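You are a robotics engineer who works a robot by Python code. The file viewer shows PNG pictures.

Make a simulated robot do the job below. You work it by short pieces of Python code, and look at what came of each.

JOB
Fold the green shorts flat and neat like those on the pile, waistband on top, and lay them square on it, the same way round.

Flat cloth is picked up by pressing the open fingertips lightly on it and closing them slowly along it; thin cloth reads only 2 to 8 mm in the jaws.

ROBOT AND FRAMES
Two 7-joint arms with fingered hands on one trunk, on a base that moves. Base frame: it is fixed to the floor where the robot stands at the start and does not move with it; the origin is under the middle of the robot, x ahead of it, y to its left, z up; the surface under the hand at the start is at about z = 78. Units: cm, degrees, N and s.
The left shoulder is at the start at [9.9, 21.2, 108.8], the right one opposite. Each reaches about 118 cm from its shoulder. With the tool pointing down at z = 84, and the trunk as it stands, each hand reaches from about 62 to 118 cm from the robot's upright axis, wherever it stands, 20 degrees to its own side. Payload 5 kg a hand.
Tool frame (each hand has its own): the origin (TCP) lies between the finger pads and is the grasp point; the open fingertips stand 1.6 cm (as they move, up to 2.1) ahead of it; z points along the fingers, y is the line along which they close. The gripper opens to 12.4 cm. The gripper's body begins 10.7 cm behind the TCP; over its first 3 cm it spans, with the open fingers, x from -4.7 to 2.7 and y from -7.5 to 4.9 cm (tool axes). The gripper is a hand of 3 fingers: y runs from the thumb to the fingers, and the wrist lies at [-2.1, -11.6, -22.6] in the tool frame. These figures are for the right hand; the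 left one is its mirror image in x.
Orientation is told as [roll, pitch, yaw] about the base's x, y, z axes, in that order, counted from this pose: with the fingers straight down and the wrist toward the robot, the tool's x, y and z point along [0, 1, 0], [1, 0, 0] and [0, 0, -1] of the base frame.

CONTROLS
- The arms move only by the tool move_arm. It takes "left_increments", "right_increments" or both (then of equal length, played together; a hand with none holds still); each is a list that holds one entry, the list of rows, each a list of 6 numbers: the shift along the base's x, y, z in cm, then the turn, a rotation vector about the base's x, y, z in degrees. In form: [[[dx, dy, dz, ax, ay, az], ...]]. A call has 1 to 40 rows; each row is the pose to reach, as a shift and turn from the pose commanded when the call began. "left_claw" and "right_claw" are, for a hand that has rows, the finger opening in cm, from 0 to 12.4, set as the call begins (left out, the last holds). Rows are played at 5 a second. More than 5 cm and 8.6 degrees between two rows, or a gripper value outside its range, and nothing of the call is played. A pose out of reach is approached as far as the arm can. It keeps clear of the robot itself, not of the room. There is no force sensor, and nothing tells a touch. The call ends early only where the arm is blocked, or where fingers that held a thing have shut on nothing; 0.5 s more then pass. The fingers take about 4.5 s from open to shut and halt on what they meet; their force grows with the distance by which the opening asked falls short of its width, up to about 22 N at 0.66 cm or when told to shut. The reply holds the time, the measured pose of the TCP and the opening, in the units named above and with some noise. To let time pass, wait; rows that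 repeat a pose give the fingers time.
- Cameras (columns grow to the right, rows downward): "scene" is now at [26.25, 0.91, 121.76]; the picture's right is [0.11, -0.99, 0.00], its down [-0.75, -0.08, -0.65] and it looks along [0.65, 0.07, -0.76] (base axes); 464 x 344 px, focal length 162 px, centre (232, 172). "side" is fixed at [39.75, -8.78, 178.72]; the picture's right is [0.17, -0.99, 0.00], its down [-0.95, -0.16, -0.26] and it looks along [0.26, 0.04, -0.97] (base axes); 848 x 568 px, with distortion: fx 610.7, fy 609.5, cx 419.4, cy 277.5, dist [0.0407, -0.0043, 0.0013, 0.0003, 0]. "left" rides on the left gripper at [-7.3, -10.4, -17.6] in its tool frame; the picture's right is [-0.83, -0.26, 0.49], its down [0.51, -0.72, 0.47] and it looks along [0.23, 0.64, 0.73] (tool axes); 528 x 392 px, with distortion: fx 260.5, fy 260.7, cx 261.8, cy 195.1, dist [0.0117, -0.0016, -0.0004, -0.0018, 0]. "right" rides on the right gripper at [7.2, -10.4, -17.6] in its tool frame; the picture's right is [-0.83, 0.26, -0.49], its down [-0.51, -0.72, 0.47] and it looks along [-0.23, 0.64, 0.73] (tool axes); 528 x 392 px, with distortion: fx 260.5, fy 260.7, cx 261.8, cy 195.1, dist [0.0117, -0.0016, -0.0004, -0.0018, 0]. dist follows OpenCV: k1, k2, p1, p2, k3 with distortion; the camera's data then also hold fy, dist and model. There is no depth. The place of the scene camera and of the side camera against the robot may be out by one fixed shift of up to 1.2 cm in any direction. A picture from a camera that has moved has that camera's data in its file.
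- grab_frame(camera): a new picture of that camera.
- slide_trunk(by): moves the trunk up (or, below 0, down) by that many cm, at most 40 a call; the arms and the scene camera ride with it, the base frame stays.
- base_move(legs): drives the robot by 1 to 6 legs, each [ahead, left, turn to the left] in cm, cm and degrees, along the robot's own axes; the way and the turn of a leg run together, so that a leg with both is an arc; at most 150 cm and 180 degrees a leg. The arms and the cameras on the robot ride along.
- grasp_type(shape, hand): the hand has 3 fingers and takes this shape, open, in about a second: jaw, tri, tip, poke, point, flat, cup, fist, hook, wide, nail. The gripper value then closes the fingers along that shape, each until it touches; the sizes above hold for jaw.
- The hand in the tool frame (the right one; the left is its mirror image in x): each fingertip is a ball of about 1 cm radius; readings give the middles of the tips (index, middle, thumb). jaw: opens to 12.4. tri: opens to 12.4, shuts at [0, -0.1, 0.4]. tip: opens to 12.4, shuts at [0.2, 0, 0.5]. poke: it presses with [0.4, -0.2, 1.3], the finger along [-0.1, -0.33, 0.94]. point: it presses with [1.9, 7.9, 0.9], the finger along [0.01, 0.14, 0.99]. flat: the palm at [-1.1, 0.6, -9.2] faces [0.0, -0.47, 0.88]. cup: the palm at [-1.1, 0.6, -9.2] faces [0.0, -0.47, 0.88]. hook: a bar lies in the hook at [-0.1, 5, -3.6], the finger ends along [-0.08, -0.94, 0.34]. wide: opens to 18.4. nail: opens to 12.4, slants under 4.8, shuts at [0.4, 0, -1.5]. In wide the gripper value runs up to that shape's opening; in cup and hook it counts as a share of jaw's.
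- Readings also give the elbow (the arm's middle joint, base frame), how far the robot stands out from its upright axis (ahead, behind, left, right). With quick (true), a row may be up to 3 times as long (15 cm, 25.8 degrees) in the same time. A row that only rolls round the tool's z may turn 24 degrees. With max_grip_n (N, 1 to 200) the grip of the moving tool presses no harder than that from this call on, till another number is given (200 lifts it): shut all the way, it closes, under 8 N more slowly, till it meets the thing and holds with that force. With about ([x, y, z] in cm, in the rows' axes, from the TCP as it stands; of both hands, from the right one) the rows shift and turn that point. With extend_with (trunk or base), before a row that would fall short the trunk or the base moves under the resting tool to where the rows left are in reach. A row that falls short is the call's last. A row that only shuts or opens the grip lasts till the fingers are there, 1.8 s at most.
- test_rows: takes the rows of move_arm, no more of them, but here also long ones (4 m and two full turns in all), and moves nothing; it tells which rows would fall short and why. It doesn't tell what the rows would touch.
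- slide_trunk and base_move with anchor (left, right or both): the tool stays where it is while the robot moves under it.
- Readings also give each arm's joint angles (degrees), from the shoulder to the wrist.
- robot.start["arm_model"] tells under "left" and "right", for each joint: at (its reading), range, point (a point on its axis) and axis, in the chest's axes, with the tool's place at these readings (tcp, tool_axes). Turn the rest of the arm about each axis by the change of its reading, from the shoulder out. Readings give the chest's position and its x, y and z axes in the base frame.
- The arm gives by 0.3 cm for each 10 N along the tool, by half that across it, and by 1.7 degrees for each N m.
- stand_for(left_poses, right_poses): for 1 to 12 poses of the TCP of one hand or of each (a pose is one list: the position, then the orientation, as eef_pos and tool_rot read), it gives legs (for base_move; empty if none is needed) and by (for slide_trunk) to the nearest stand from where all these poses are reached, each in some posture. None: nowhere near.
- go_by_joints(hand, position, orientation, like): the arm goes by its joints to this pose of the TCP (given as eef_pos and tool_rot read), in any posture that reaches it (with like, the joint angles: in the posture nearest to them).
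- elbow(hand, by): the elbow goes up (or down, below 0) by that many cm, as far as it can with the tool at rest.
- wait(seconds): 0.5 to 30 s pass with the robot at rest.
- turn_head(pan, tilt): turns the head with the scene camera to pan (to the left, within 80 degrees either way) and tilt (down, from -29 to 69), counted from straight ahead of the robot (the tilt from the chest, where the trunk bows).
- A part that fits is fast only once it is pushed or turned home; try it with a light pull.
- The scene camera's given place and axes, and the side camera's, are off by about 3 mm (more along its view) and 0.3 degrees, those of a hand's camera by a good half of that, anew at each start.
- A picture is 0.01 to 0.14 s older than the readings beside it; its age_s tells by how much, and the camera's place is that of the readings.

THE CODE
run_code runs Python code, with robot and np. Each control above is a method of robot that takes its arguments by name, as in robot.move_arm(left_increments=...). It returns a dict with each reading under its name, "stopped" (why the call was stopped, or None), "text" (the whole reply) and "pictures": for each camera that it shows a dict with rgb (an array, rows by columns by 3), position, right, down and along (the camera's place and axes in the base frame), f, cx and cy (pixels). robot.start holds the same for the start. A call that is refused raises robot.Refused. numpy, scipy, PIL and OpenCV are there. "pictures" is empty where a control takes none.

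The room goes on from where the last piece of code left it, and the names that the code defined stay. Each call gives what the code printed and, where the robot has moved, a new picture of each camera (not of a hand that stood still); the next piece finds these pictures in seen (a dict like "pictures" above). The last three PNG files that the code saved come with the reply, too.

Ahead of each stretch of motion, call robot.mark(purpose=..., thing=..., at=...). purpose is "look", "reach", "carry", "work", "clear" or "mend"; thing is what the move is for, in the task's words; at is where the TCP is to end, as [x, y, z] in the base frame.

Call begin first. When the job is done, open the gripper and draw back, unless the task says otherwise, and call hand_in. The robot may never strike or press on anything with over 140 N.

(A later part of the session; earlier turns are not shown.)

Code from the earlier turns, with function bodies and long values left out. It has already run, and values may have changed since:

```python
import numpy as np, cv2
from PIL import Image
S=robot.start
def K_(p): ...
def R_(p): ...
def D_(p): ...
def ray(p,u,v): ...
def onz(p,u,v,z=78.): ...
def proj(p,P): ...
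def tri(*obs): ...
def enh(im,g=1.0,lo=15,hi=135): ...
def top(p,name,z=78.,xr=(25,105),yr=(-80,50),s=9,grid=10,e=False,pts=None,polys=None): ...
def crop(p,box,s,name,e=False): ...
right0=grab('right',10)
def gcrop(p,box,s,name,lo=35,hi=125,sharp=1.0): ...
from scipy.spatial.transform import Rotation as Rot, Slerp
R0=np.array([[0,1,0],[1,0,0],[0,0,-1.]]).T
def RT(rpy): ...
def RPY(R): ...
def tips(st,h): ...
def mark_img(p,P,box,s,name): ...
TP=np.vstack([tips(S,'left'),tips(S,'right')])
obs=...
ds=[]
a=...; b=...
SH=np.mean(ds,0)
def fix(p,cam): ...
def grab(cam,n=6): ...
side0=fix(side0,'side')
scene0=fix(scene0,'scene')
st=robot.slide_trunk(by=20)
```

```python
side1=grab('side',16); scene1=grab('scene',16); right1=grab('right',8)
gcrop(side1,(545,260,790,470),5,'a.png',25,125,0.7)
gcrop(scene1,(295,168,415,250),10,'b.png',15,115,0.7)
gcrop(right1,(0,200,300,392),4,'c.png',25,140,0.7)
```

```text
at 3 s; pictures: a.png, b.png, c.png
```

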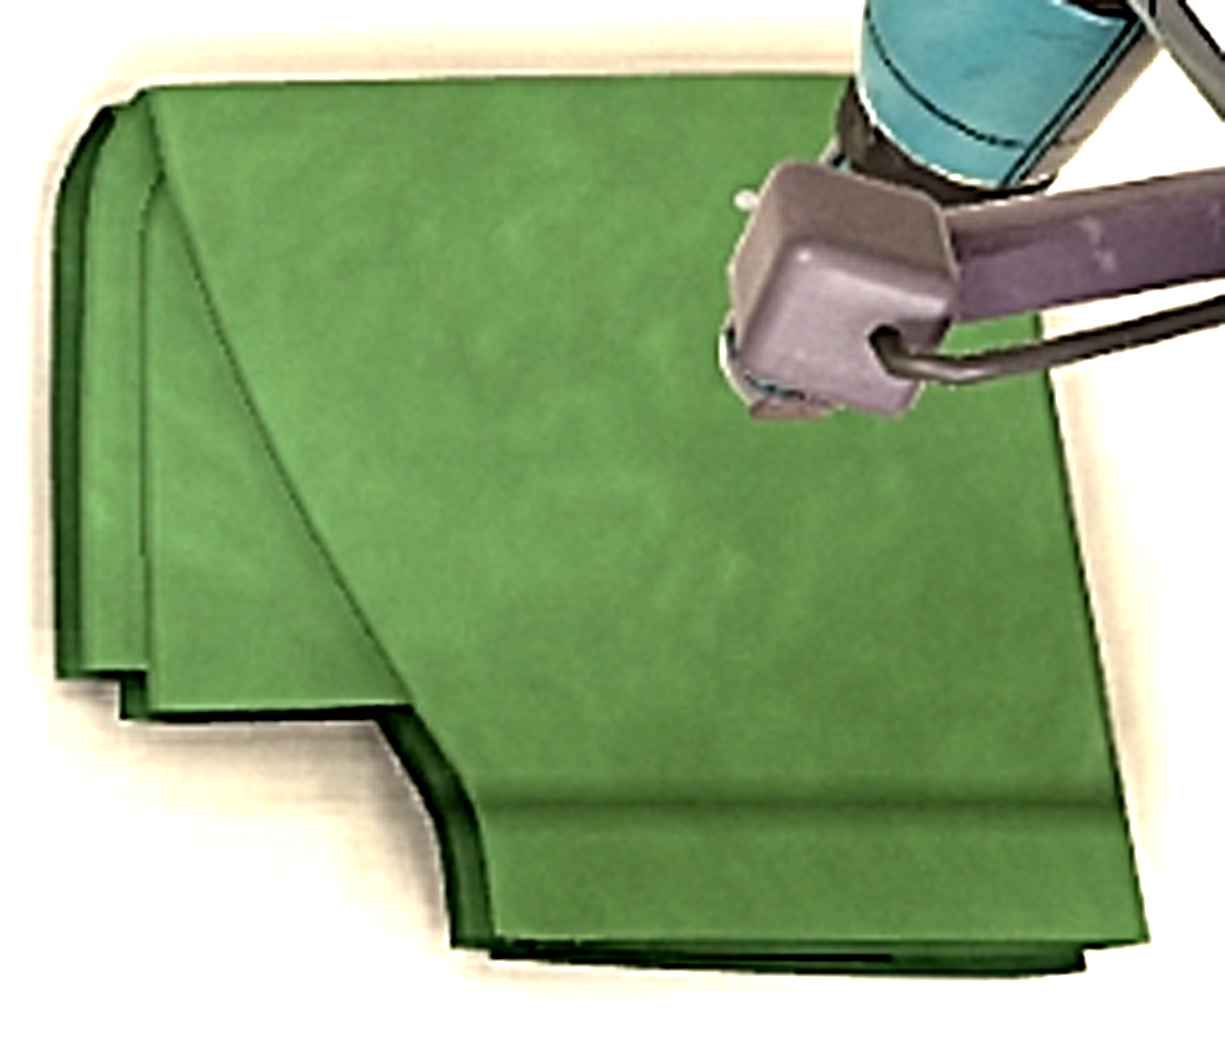

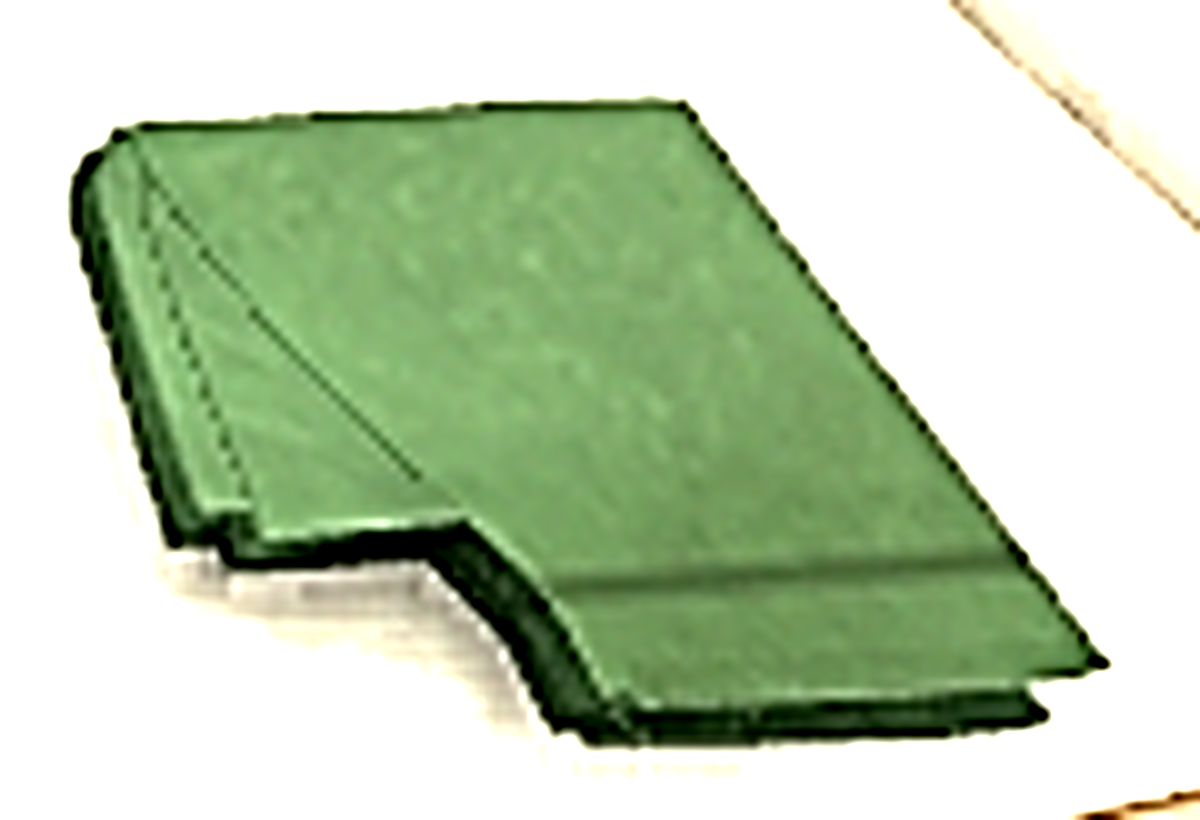

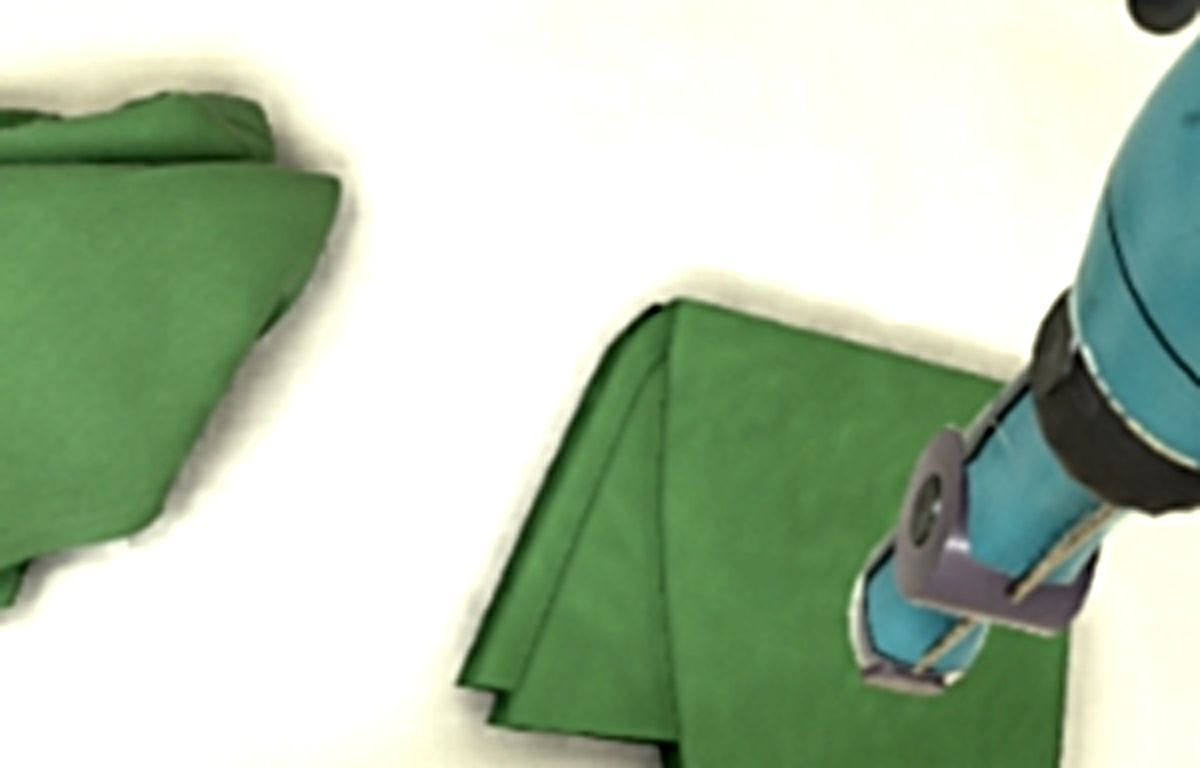

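```python
s=lambda x,y:(545+x/5-.5,260+y/5-.5); c=lambda x,y:(295+x/10-.5,168+y/10-.5); r=lambda x,y:(x/4-.5,200+y/4-.5)
pts={'waistL_top':[(side1,*s(497,938)),(scene1,*c(615,703))],
'waistR_top':[(side1,*s(1149,941)),(scene1,*c(1108,665))],
'waistR_bot':[(side1,*s(1085,968)),(scene1,*c(1048,717))],
'waistL_bot':[(side1,*s(451,946)),(scene1,*c(553,733))],
'foldL':[(side1,*s(148,88)),(scene1,*c(125,128)),(right1,*r(678,299))],
'foldR':[(side0,746,276),(scene1,*c(688,102)),(scene0,408,153.5)],
'hem_bot':[(side1,*s(57,678)),(scene1,*c(168,545)),(right1,*r(457,685))],
'hem_top1':[(side1,*s(82,668)),(scene1,*c(198,508))],
'hem_top2':[(side1,*s(152,706)),(scene1,*c(262,540))],
'notch':[(side1,*s(412,703)),(scene1,*c(468,518))]}
PILE={}
for k,o in pts.items():
    X,e=tri(*o); PILE[k]=X; print(k,X.round(1),e)
for a,b in [((128.5,145),(155.5,154.5)),((806,66.5),(351,132)),((128,561),(128.5,311.5))]:
    print(tri((side1,*a),(scene1,*b)))
print(onz(scene1,463,236,78.3))
gcrop(side0,(335,245,475,320),9,'a.png',25,115,0.7)
gcrop(right0,(0,155,100,330),6,'b.png',25,130,0.7)
```

```text
waistL_top [ 45.5 -42.9  81.9] [0.11, 0.11]
waistR_top [ 48.9 -61.9  81.7] [0.21, 0.21]
waistR_bot [ 48.  -61.7  78.5] [0.22, 0.22]
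waistL_bot [ 45.3 -42.5  78.7] [0.26, 0.26]
foldL [ 69.5 -29.8  83.2] [0.22, 0.35, 0.46]
foldR [ 74.9 -56.9  82.3] [0.16, 0.1, 0.06]
hem_bot [ 50.9 -29.4  79.6] [0.33, 0.55, 0.52]
hem_top1 [ 51.4 -29.6  82. ] [0.36, 0.36]
hem_top2 [ 50.7 -32.1  81.4] [0.29, 0.29]
notch [ 52.  -39.7  82.4] [0.21, 0.21]
(array([81.39847791, 48.84820771, 80.65916114]), [0.29, 0.29])
(array([117.70553445, -68.09766669,  78.77932349]), [0.16, 0.16])
(array([17.38664287, 29.22166469, 81.20367342]), [0.25, 0.25])
[ 52.17941029 -87.06819992  78.3       ]
at 3 s; pictures: a.png, b.png
```

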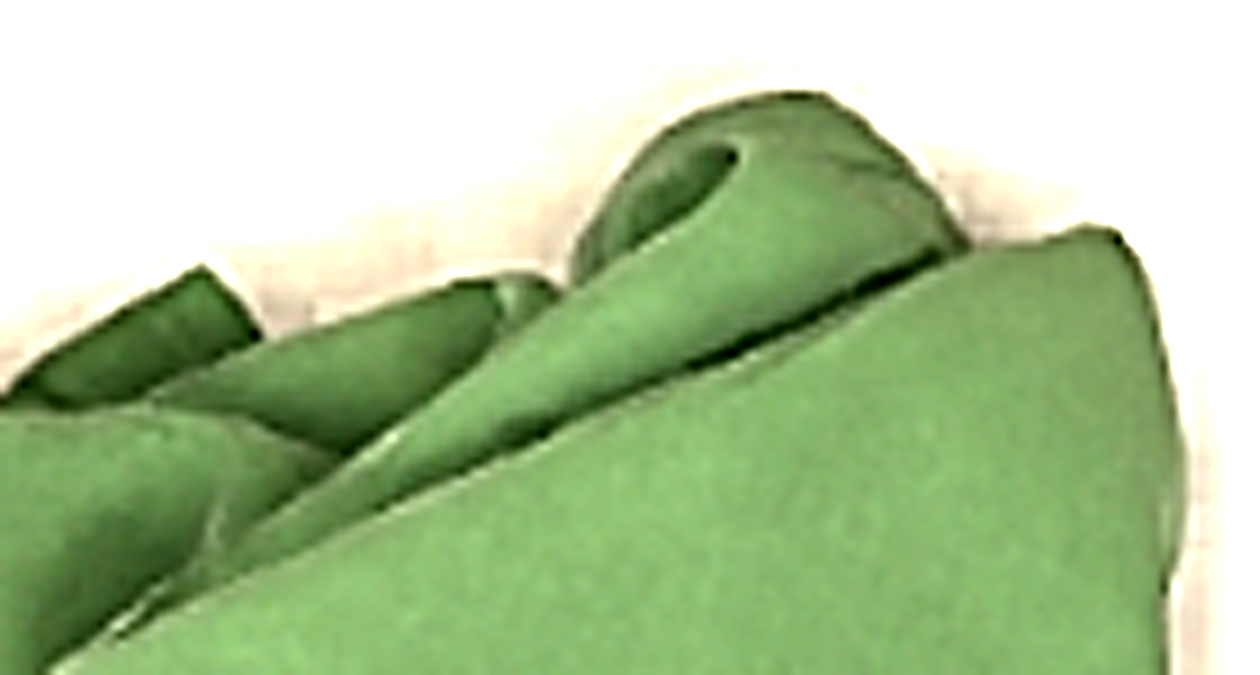

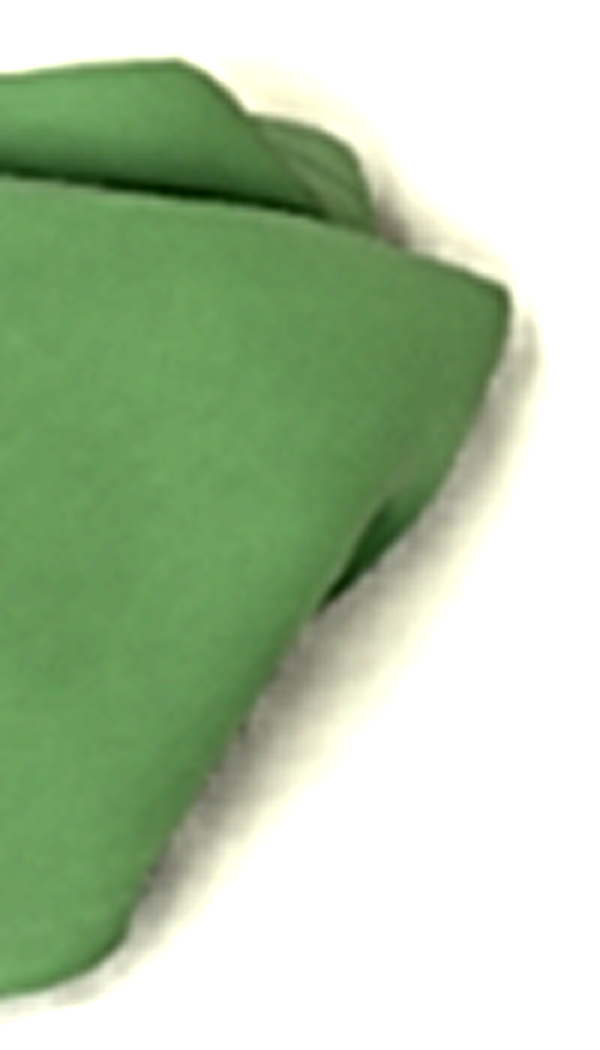

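```python
from scipy.interpolate import PchipInterpolator
CMD={}
def sync(st,hs=('left','right')):
    for h in hs: CMD[h]=(np.array(st[h+'_eef_pos'],float),RT(st[h+'_tool_rot']))
sync(st)
def asR(o): return np.array(o) if np.ndim(o)==2 else RT(o)
def dense(h,wps,start=None,M=400):
    p0,Ra=start or CMD[h]
    P=[p0];Rs=[Ra]
    for w in wps:
        P.append(np.array(w[0],float)); Rs.append(asR(w[1]) if len(w)>1 and w[1] is not None else Rs[-1])
    return np.array(P),Rs
def plan(left=None,right=None,v=4.0,w=7.0,ease=2.0,n=None):
    W={h:dense(h,x) for h,x in (('left',left),('right',right)) if x}
    def seg(P,Rs): return np.array([max(np.linalg.norm(P[i+1]-P[i])/v,np.degrees(Rot.from_matrix(Rs[i+1]@Rs[i].T).magnitude())/w,1e-3) for i in range(len(P)-1)])
    segs={h:seg(*W[h]) for h in W}
    if len(W)==2 and len(segs['left'])==len(segs['right']):
        m=np.maximum(segs['left'],segs['right']); segs={h:m for h in W}
    s=np.linspace(0,1,801); D={}; cost=np.zeros(800)
    for h,(P,Rs) in W.items():
        t=np.r_[0,np.cumsum(segs[h])]; t/=t[-1]
        fp=PchipInterpolator(t,P); fr=Slerp(t,Rot.from_matrix(np.array(Rs))); D[h]=(fp,fr)
        pp=fp(s); rr=fr(s)
        cost=np.maximum(cost,np.maximum(np.linalg.norm(np.diff(pp,axis=0),axis=1)/v,np.degrees((rr[1:]*rr[:-1].inv()).magnitude())/w))
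    C=np.r_[0,np.cumsum(cost+1e-9)]; T=C[-1]
    N=n or max(2,int(np.ceil(T+ease)))
    tt=np.linspace(0,N,N*20+1); e=min(ease,N/2)
    vel=np.clip(np.minimum(tt,N-tt)/max(e,1e-6),0,1); q=np.r_[0,np.cumsum((vel[1:]+vel[:-1])/2)]; q=q/q[-1]*T
    ss=np.clip(np.interp(q[20::20],C,s),0,1)
    return {h:[(D[h][0](x),D[h][1](x).as_matrix()) for x in ss] for h in D}
def rows(pl,i0=0,i1=None):
    kw={}
    for h,L in pl.items():
        p0,Ra=CMD[h]
        kw[h+'_increments']=[[list(map(float,np.r_[p-p0,Rot.from_matrix(R@Ra.T).as_rotvec(degrees=True)])) for p,R in L[i0:i1]]]
    return kw
def test(pl):
    r=robot.test_rows(**rows(pl,0,40)); print(len(next(iter(pl.values()))),'rows:',r['text'])
def show(st):
    print('t',st['time'],'stopped:',st['stopped'])
    for h in('left','right'): print(h,st[h+'_eef_pos'],st[h+'_tool_rot'],'gap',st[h+'_finger_gap'],'q',st[h+'_joint angles'],'elb',st[h+'_elbow'])
def play(pl,lc=None,rc=None,quiet=False,**extra):
    global st
    N=len(next(iter(pl.values())))
    for i0 in range(0,N,40):
        kw=rows(pl,i0,i0+40); kw.update(extra)
        if lc is not None: kw['left_claw']=lc
        if rc is not None: kw['right_claw']=rc
        st=robot.move_arm(**kw)
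        for h,L in pl.items(): CMD[h]=L[i0:i0+40][-1]
        if st['stopped']:
            print(st['text']); sync(st,pl.keys()); return st
    if not quiet: show(st)
    return st
def hold(hs,n): return {h:[CMD[h]]*n for h in hs}
pl=plan(left=[([60,9,112],[0,0,0]),([53,4,97],[0,0,0])])
test(pl)
```

```text
15 rows: every row is in reach
left fingertips at the last pose, as now bent (base frame): [[60.0, 3.1, 96.8], [60.0, 5.6, 96.7], [45.7, 4.0, 97.0]]
at 3 s; pictures: scene, side
```

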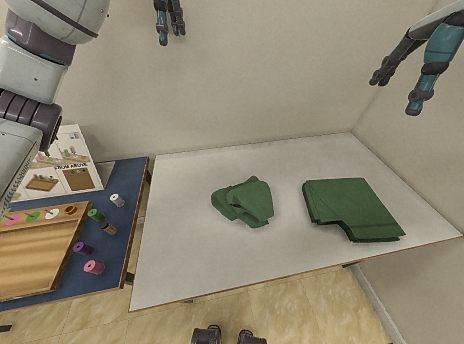

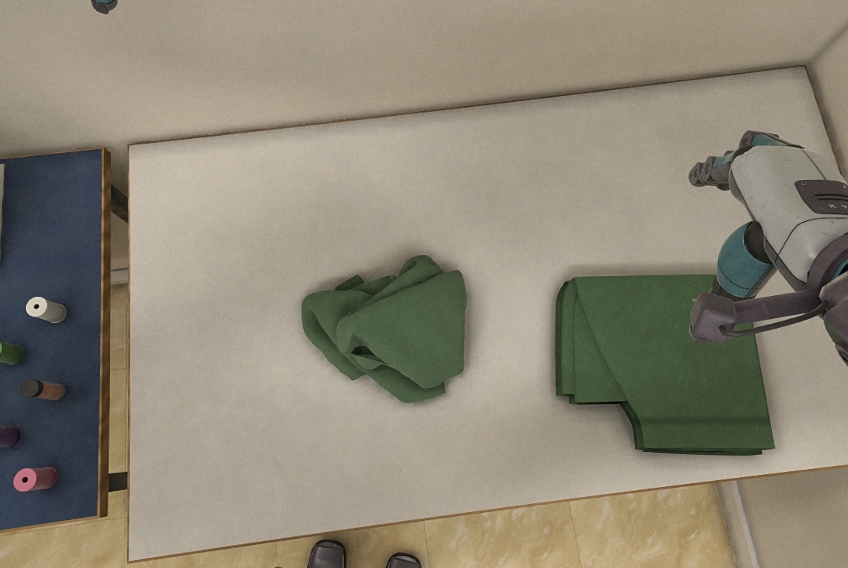

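```python
robot.mark(purpose='reach',thing='green shorts',at=[53,4,88])
pl=plan(left=[([60,9,112],[0,0,0]),([53.5,4.5,96],[0,0,0])])
play(pl,lc=8.0)
L1=grab('left',10)
gcrop(L1,(200,100,528,392),3.6,'a.png',15,125,0.5)
```

```text
t 6.4 stopped: None
left [53.42, 4.45, 96.11] [0.0, -0.1, -0.2] gap 8.08 q [81.0, 40.8, -73.1, 137.8, 32.3, -101.6, 82.2] elb [39.19, 49.8, 109.2]
right [60.27, -31.96, 127.06] [0.0, 0.2, -0.4] gap 12.36 q [94.8, 65.4, -37.7, 124.3, -106.7, 101.3, -132.2] elb [27.72, -63.79, 124.5]
at 6 s; pictures: scene, left, side, a.png
```

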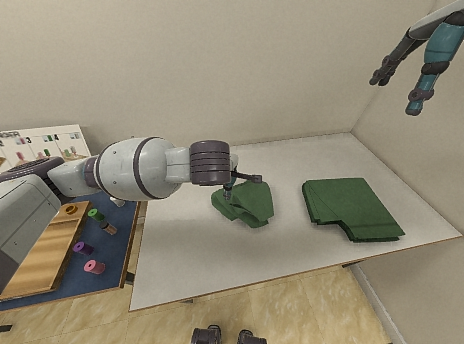

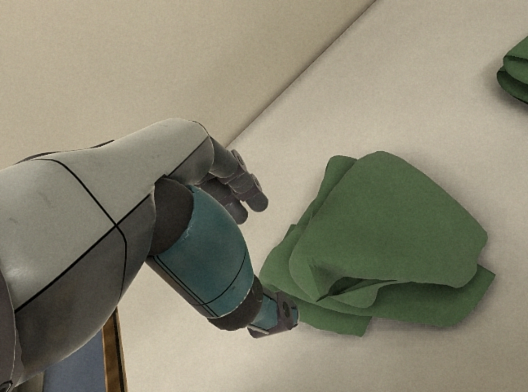

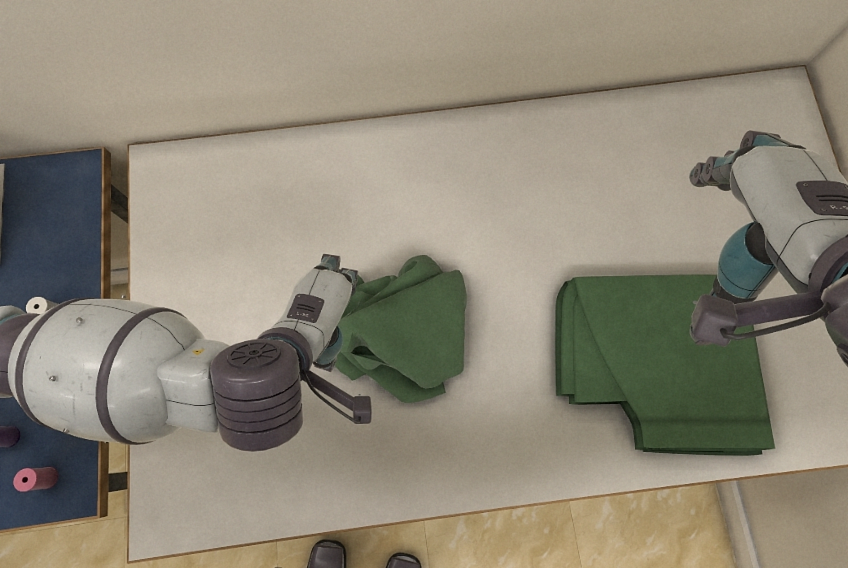

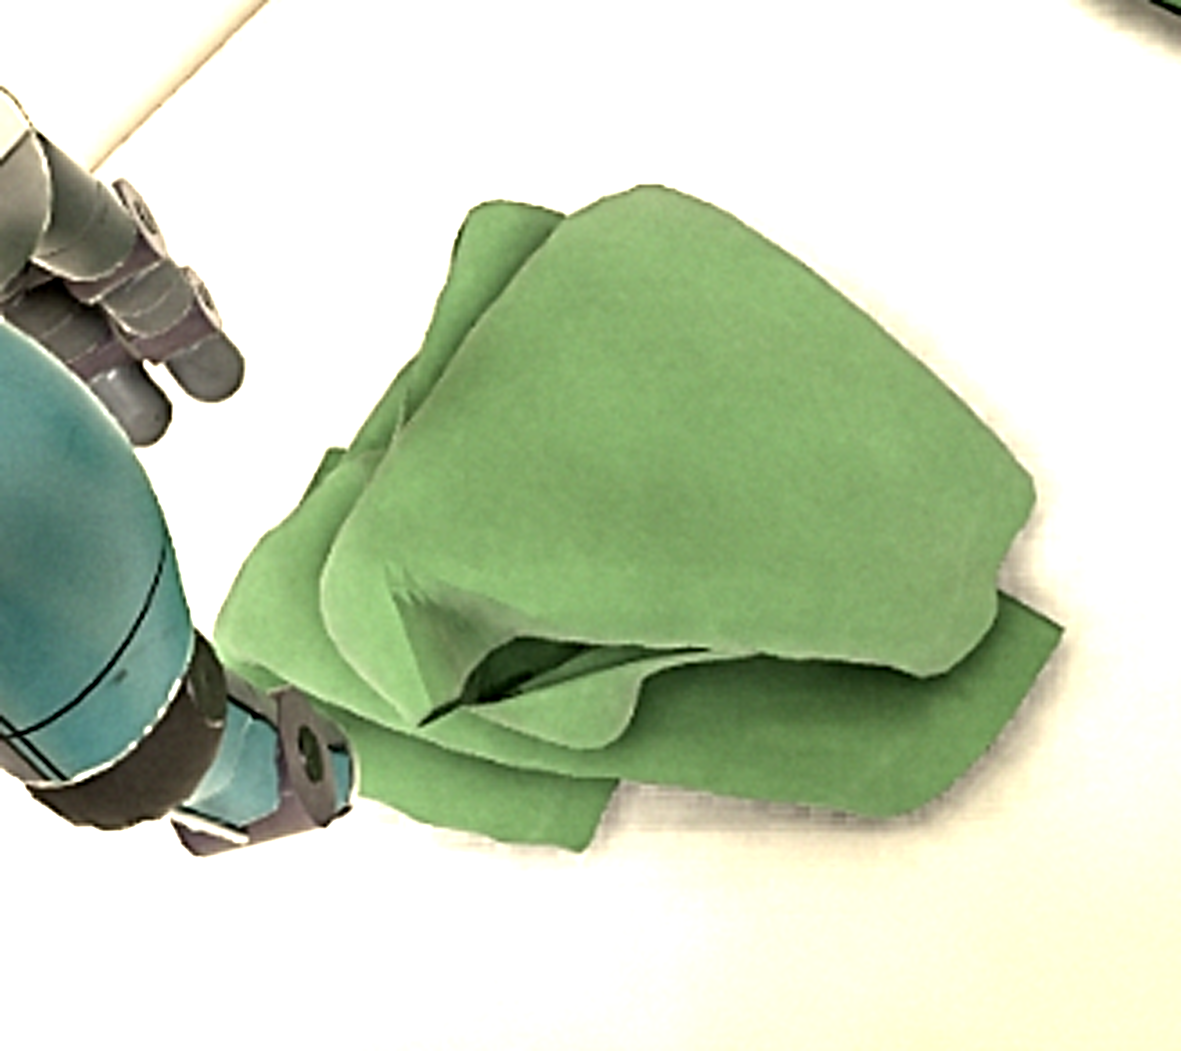

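```python
l=lambda x,y:(200+x/3.6-.5,100+y/3.6-.5); s=lambda x,y:(290+x/6-.5,245+y/6-.5); c=lambda x,y:(192+x/10-.5,140+y/10-.5)
for k,o in {'C4':[(L1,*l(418,726)),(side0,*s(320,646)),(scene0,*c(328,445))],
 'apex':[(L1,*l(392,575)),(side0,*s(388,515)),(scene0,*c(405,290))],
 'C2':[(L1,*l(582,852)),(side0,*s(373,810)),(scene0,*c(376,706))],
 'C3':[(L1,*l(1063,629)),(side0,*s(933,884)),(scene0,*c(903,733))],
 'C1':[(L1,*l(330,449)),(side0,*s(405,177))],
 'lowlip':[(L1,*l(590,748)),(side0,*s(480,748)),(scene0,*c(485,600))],
 'tab':[(side0,806,66.5),(scene0,378,106),(scene1,351,132)]}.items():
    X,e=tri(*o); print(k,X.round(1),e)
print(st['left_fingertips'])
mark_img(L1,tips(st,'left'),(150,100,400,392),3,'a.png');
```

```text
C4 [50.9  4.2 87.5] [0.32, 0.54, 0.45]
apex [54.1  2.7 90. ] [0.37, 0.39, 0.38]
C2 [47.8  2.9 79.7] [0.33, 0.38, 0.26]
C3 [ 48.5 -11.9  79.4] [0.47, 0.45, 0.5]
C1 [65.7  5.5 78. ] [0.13, 0.13]
lowlip [49.6  0.3 83. ] [0.59, 0.58, 0.05]
tab [117.7 -68.3  78.6] [0.33, 0.36, 0.09]
[[-0.73, 5.03, 0.49], [1.53, 4.96, 0.49], [0.1, -5.02, 0.36]]
at 6 s; pictures: a.png
```

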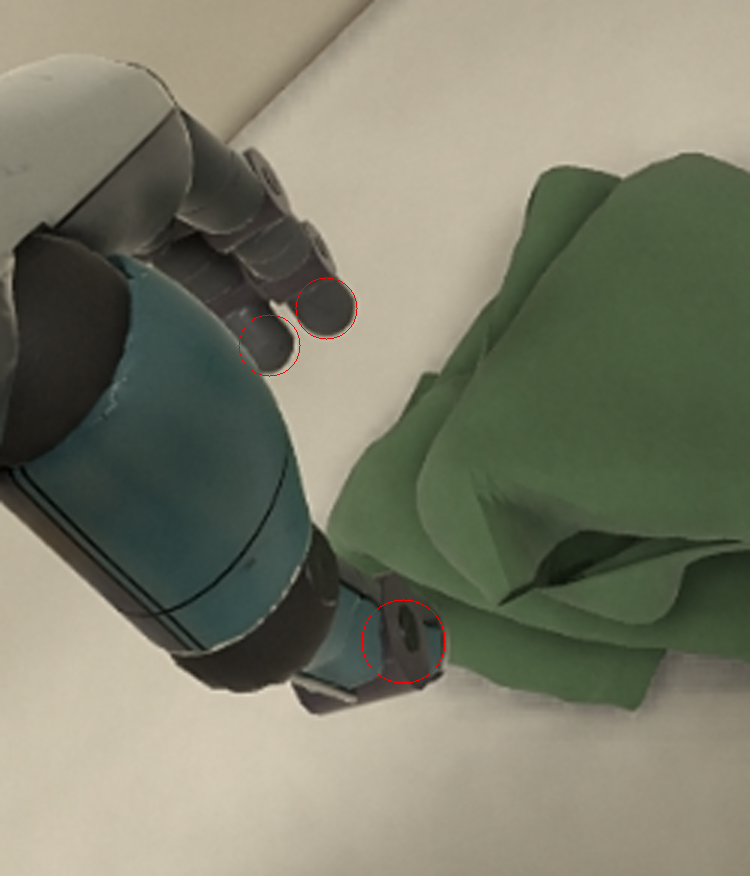

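```python
robot.mark(purpose='reach',thing='green shorts',at=[53.8,3.8,86.8])
play(plan(left=[([53.8,3.8,86.8],[0,0,0])],v=3),quiet=True)
play(hold(['left'],7),lc=0)
print(st['left_fingertips'])
```

```text
t 12.6 stopped: None
left [53.69, 3.75, 86.98] [-0.1, -0.1, -0.1] gap 0.0 q [75.0, 40.8, -79.4, 132.7, 21.9, -94.1, 83.0] elb [36.79, 49.8, 105.5]
right [60.28, -31.96, 127.05] [0.0, 0.2, -0.4] gap 12.36 q [94.7, 65.4, -37.8, 124.3, -106.7, 101.2, -132.2] elb [27.61, -63.81, 124.51]
[[-0.32, 0.57, 0.5], [1.62, 0.35, 0.38], [0.15, -1.4, 0.34]]
at 13 s; pictures: scene, left, side
```

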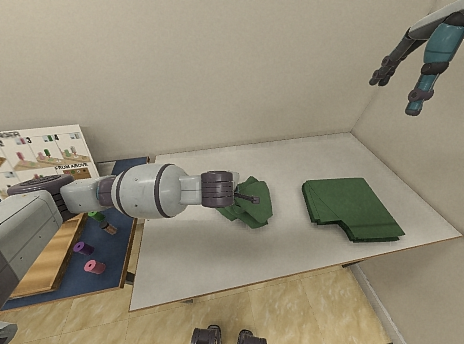

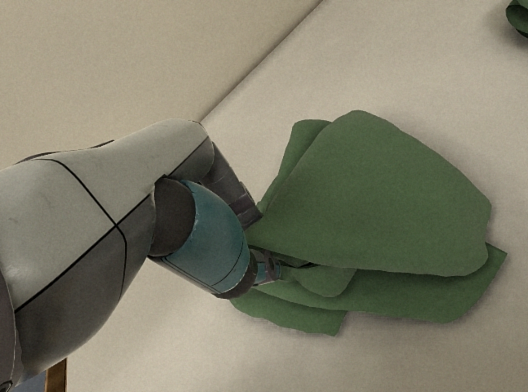

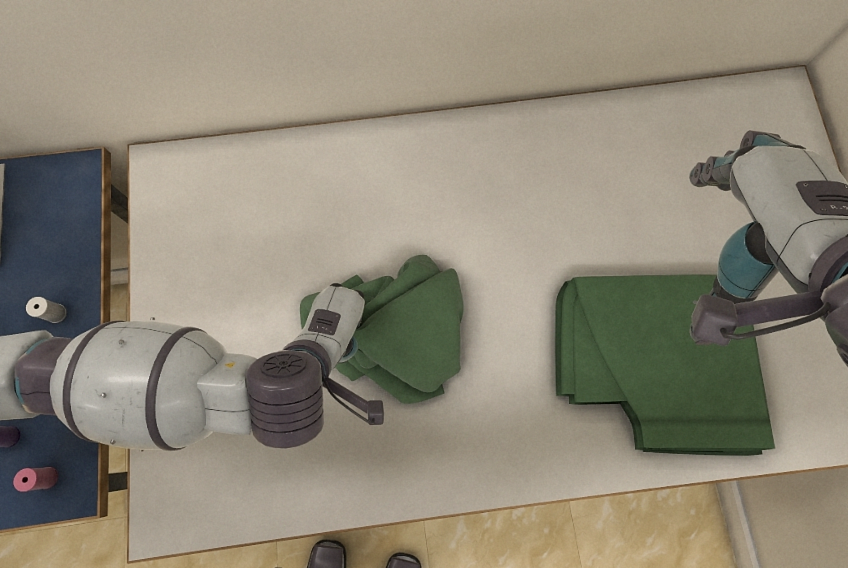

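```python
robot.mark(purpose='work',thing='green shorts',at=[62,4,125])
pl=plan(left=[([55,3.8,100],[0,-5,0]),([62,4,125],[0,-25,0])],v=3.5)
play(pl)
print(st['left_fingertips'])
```

```text
t 15.8 stopped: None
left [61.93, 4.03, 125.17] [-0.2, -24.9, 0.1] gap 0.0 q [108.9, 38.4, -66.7, 136.6, 38.8, -105.9, 79.7] elb [45.5, 48.3, 127.49]
right [60.3, -31.95, 127.05] [0.0, 0.3, -0.4] gap 12.36 q [94.7, 65.4, -37.8, 124.3, -106.8, 101.2, -132.2] elb [27.59, -63.79, 124.62]
[[-0.32, 0.57, 0.5], [1.62, 0.35, 0.38], [0.15, -1.4, 0.34]]
at 16 s; pictures: scene, left, side
```

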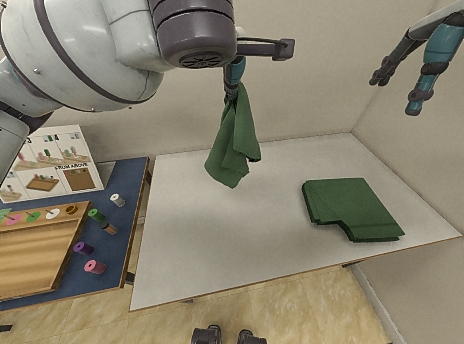

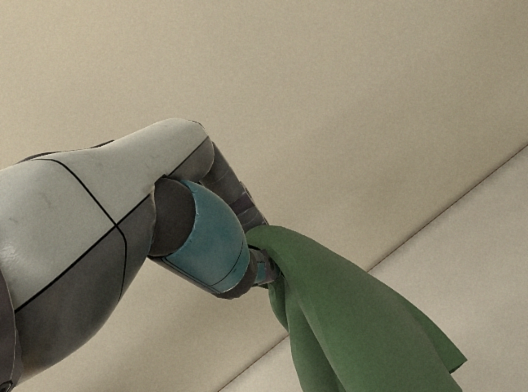

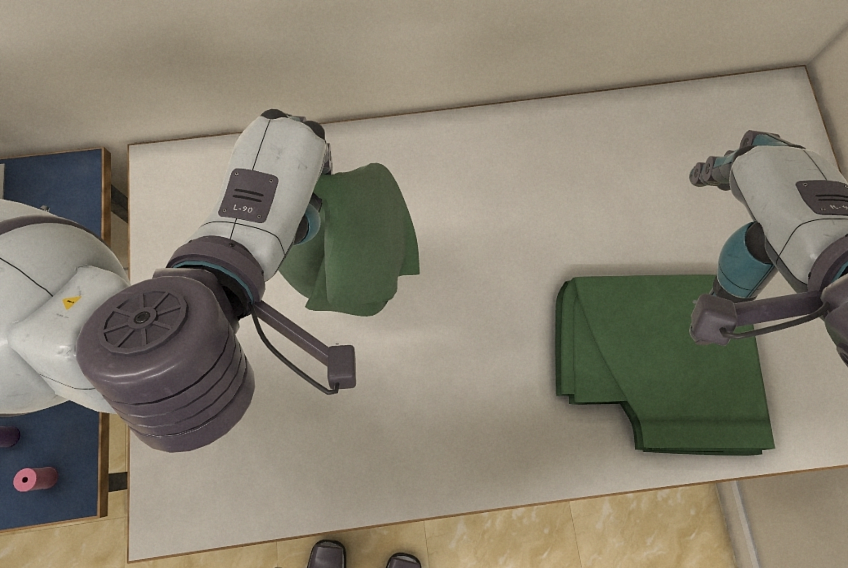

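```python
sd=grab('side',12); sc=grab('scene',20); R2=grab('right',6); L2=grab('left',8)
gcrop(sd,(260,140,440,330),5,'a.png',25,135,0.7)
gcrop(sc,(190,70,280,200),8,'b.png',15,115,0.7)
gcrop(L2,(230,200,528,392),4,'c.png',15,125,0.5)
Image.fromarray(R2['rgb']).save('d.png')
```

```text
at 20 s; pictures: b.png, c.png, d.png
```

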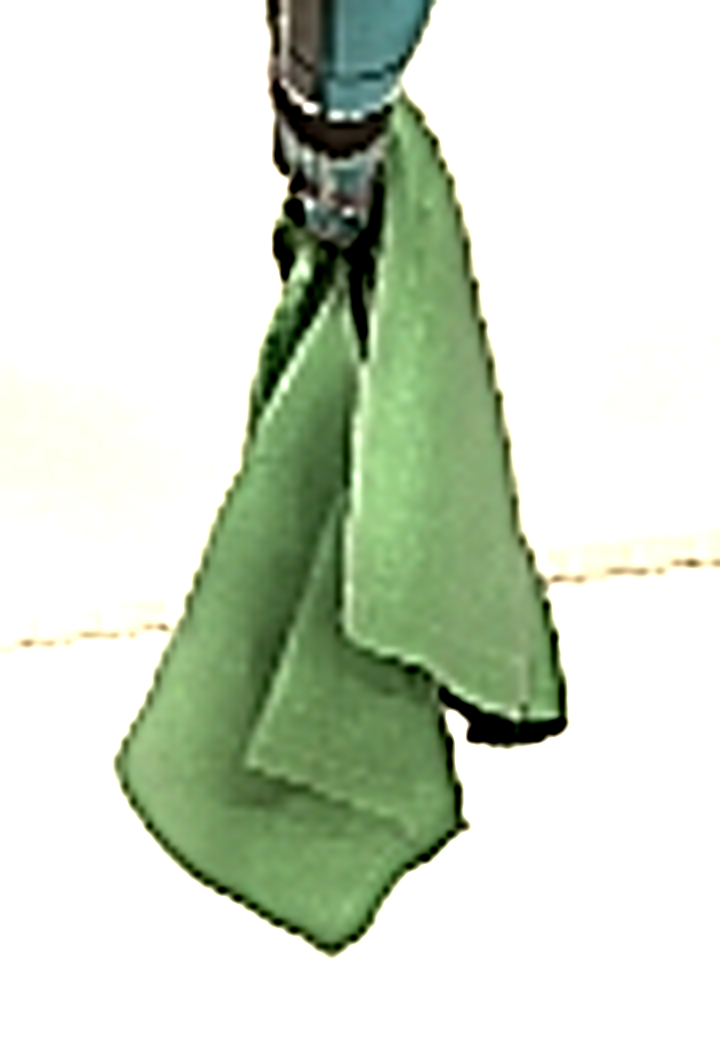

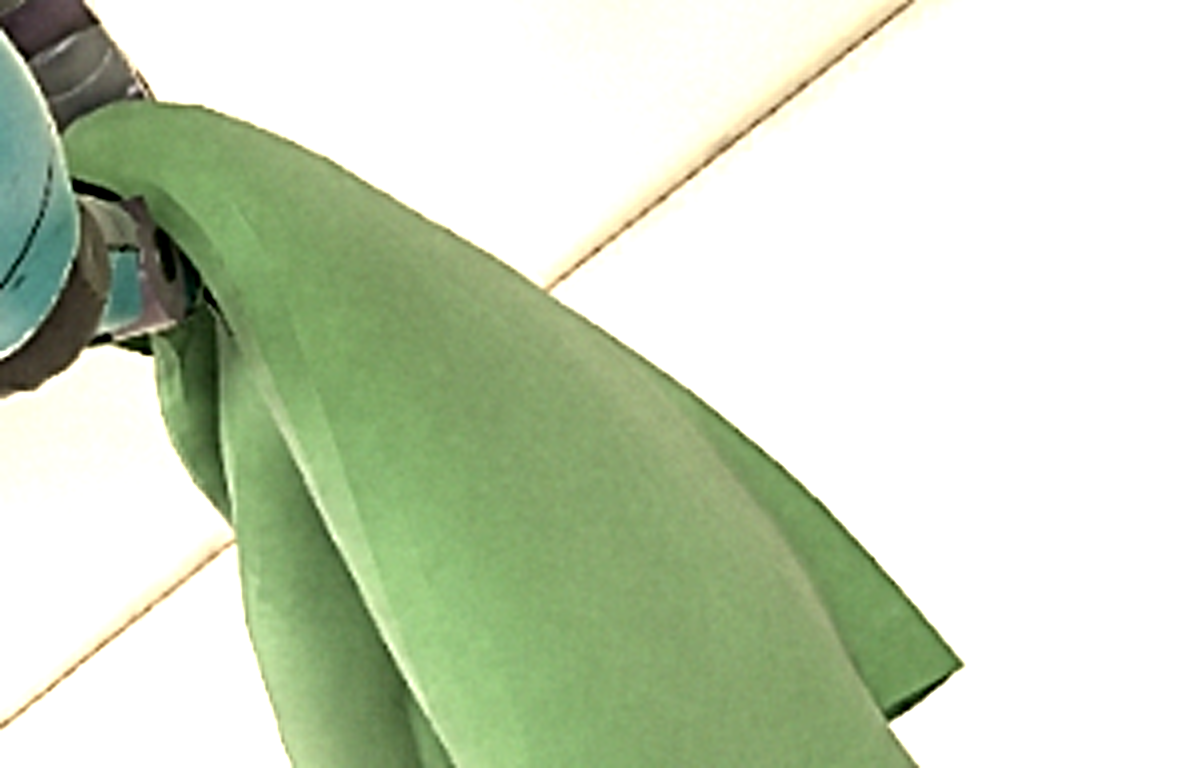

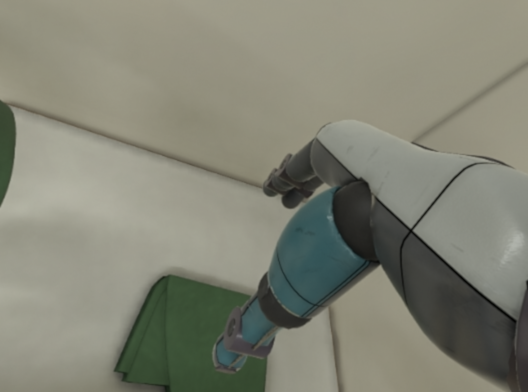

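```python
sd=grab('side',12); sc=grab('scene',20); L2=grab('left',8)
gcrop(sd,(260,140,440,330),5,'a.png',25,135,0.7)
gcrop(sc,(190,70,280,200),8,'b.png',15,125,0.5)
gcrop(L2,(230,200,528,392),4,'c.png',15,125,0.5)
print(sc['position'],sc['along'])
```

```text
[2.04291704e+01 3.19989279e-02 1.42498631e+02] [ 0.6481  0.0695 -0.7583]
at 20 s; pictures: a.png, b.png, c.png
```

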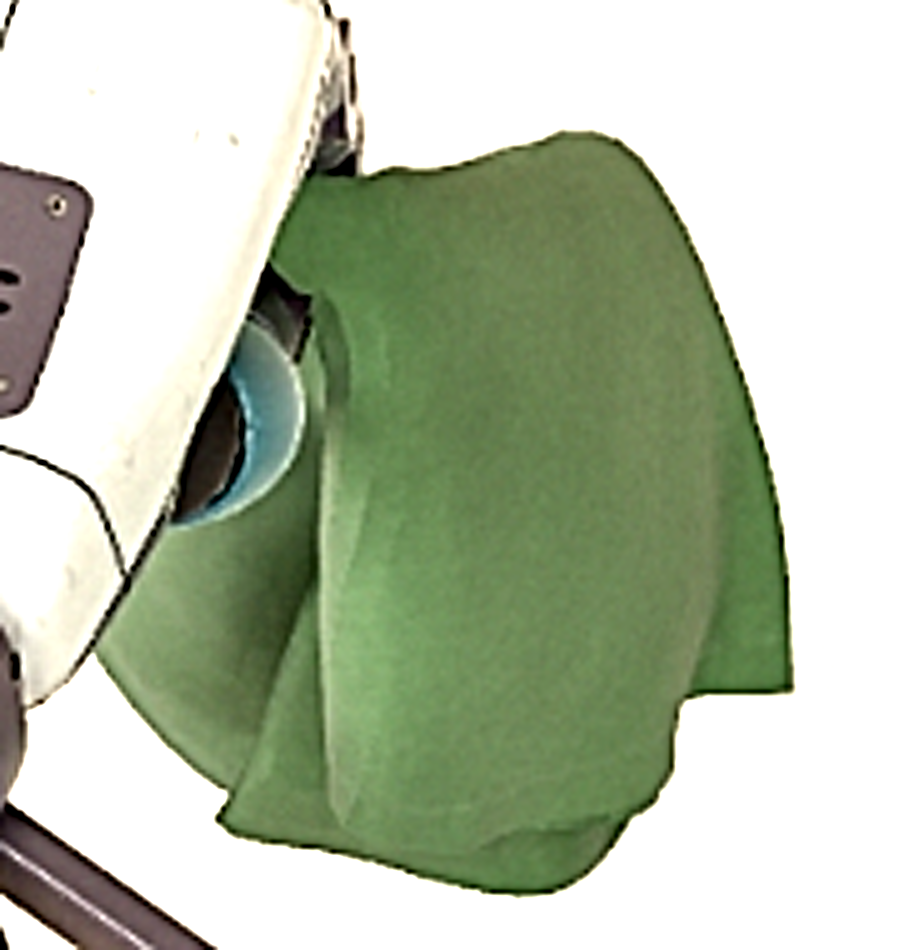

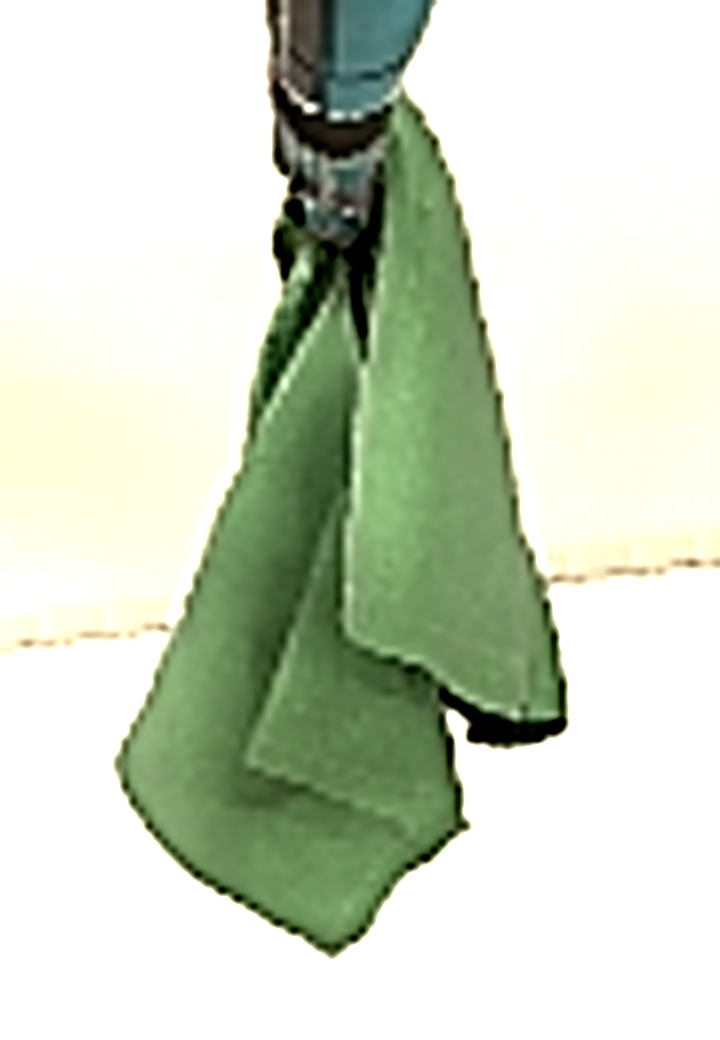

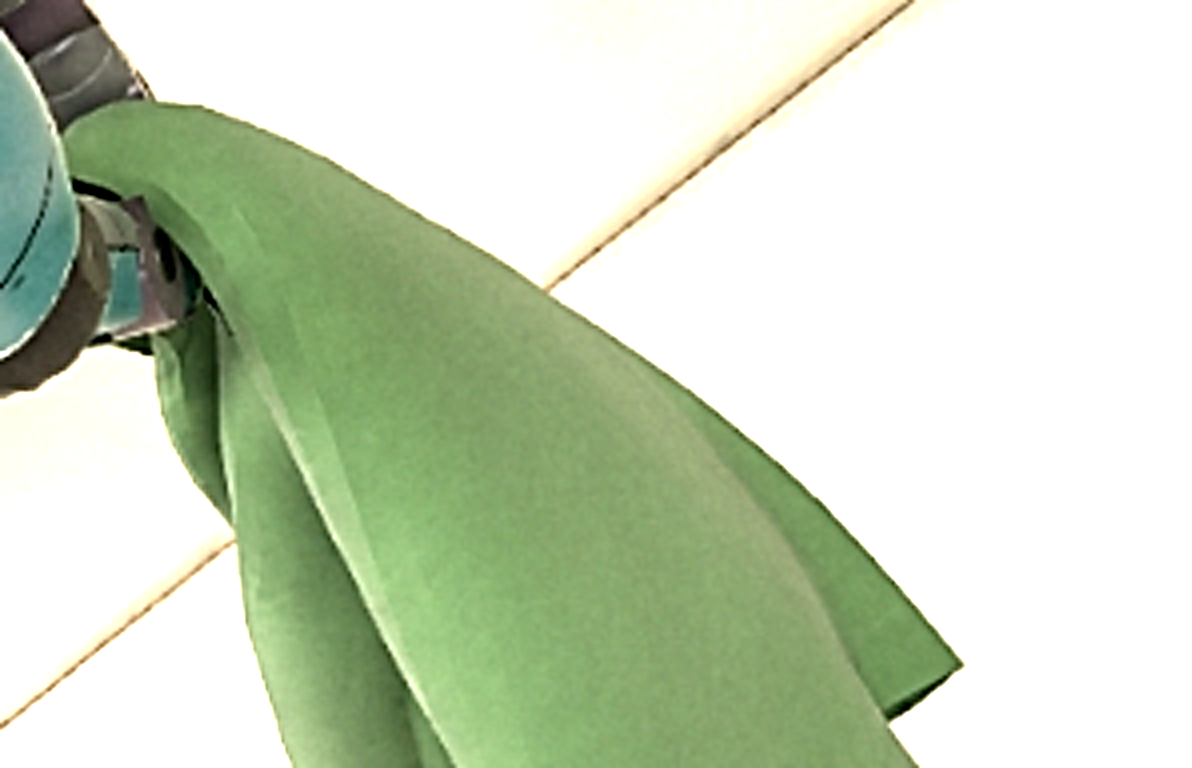

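```python
s=lambda x,y:(260+x/5-.5,140+y/5-.5); c=lambda x,y:(190+x/8-.5,70+y/8-.5); l=lambda x,y:(230+x/4-.5,200+y/4-.5)
H=np.array(st['left_eef_pos'])
for k,o in {'A':[(sd,*s(345,828)),(sc,*c(345,635))],'B':[(sd,*s(792,690)),(sc,*c(566,722)),(L2,*l(962,663))],'C':[(sd,*s(218,820)),(sc,*c(250,765))],
 'A2':[(sd,*s(660,795)),(sc,*c(520,718))],'E':[(sd,*s(560,890)),(sc,*c(465,823))],'E2':[(sd,*s(625,830)),(sc,*c(465,823))]}.items():
    X,e=tri(*o); print(k,X.round(1),e,np.linalg.norm(X-H).round(1))
for k,uv in {'D':c(335,950),'F':c(118,765),'E':c(465,823)}.items():
    print(k,[(onz(sc,*uv,z).round(1).tolist(),round(float(np.linalg.norm(onz(sc,*uv,z)-H)),1),((proj(sd,onz(sc,*uv,z))[0]-[260,140])*5).round().tolist()) for z in (80,85,90,95,100)])
Image.fromarray(cv2.resize(sc['rgb'],None,fx=2.5,fy=2.5,interpolation=cv2.INTER_CUBIC)).save('a.png')
```

```text
A [ 52.7   2.8 114. ] [0.51, 0.51] 14.5
B [ 59.9  -5.7 103.5] [0.43, 0.42, 0.31] 23.8
C [ 53.9   7.  106.1] [0.13, 0.13] 20.9
A2 [ 56.   -3.4 107.6] [0.32, 0.32] 20.0
E [ 54.   -1.3 103.6] [0.01, 0.01] 23.6
E2 [ 56.5  -1.9 100.6] [0.46, 0.46] 25.9
D [([63.8, 5.0, 80.0], 45.2, [480.0, 712.0]), ([60.3, 4.6, 85.0], 40.2, [455.0, 779.0]), ([56.9, 4.2, 90.0], 35.5, [427.0, 855.0]), ([53.4, 3.8, 95.0], 31.4, [395.0, 941.0]), ([49.9, 3.4, 100.0], 27.9, [358.0, 1040.0])]
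F [([77.0, 20.9, 80.0], 50.5, [101.0, 273.0]), ([72.5, 19.2, 85.0], 44.2, [86.0, 348.0]), ([68.0, 17.5, 90.0], 38.2, [69.0, 433.0]), ([63.5, 15.9, 95.0], 32.4, [49.0, 530.0]), ([58.9, 14.2, 100.0], 27.3, [27.0, 641.0])]
E [([74.4, -2.2, 80.0], 47.3, [747.0, 448.0]), ([70.1, -2.0, 85.0], 41.4, [716.0, 520.0]), ([65.8, -1.8, 90.0], 35.9, [681.0, 601.0]), ([61.5, -1.6, 95.0], 30.7, [642.0, 694.0]), ([57.2, -1.5, 100.0], 26.2, [596.0, 800.0])]
at 20 s; pictures: a.png
```

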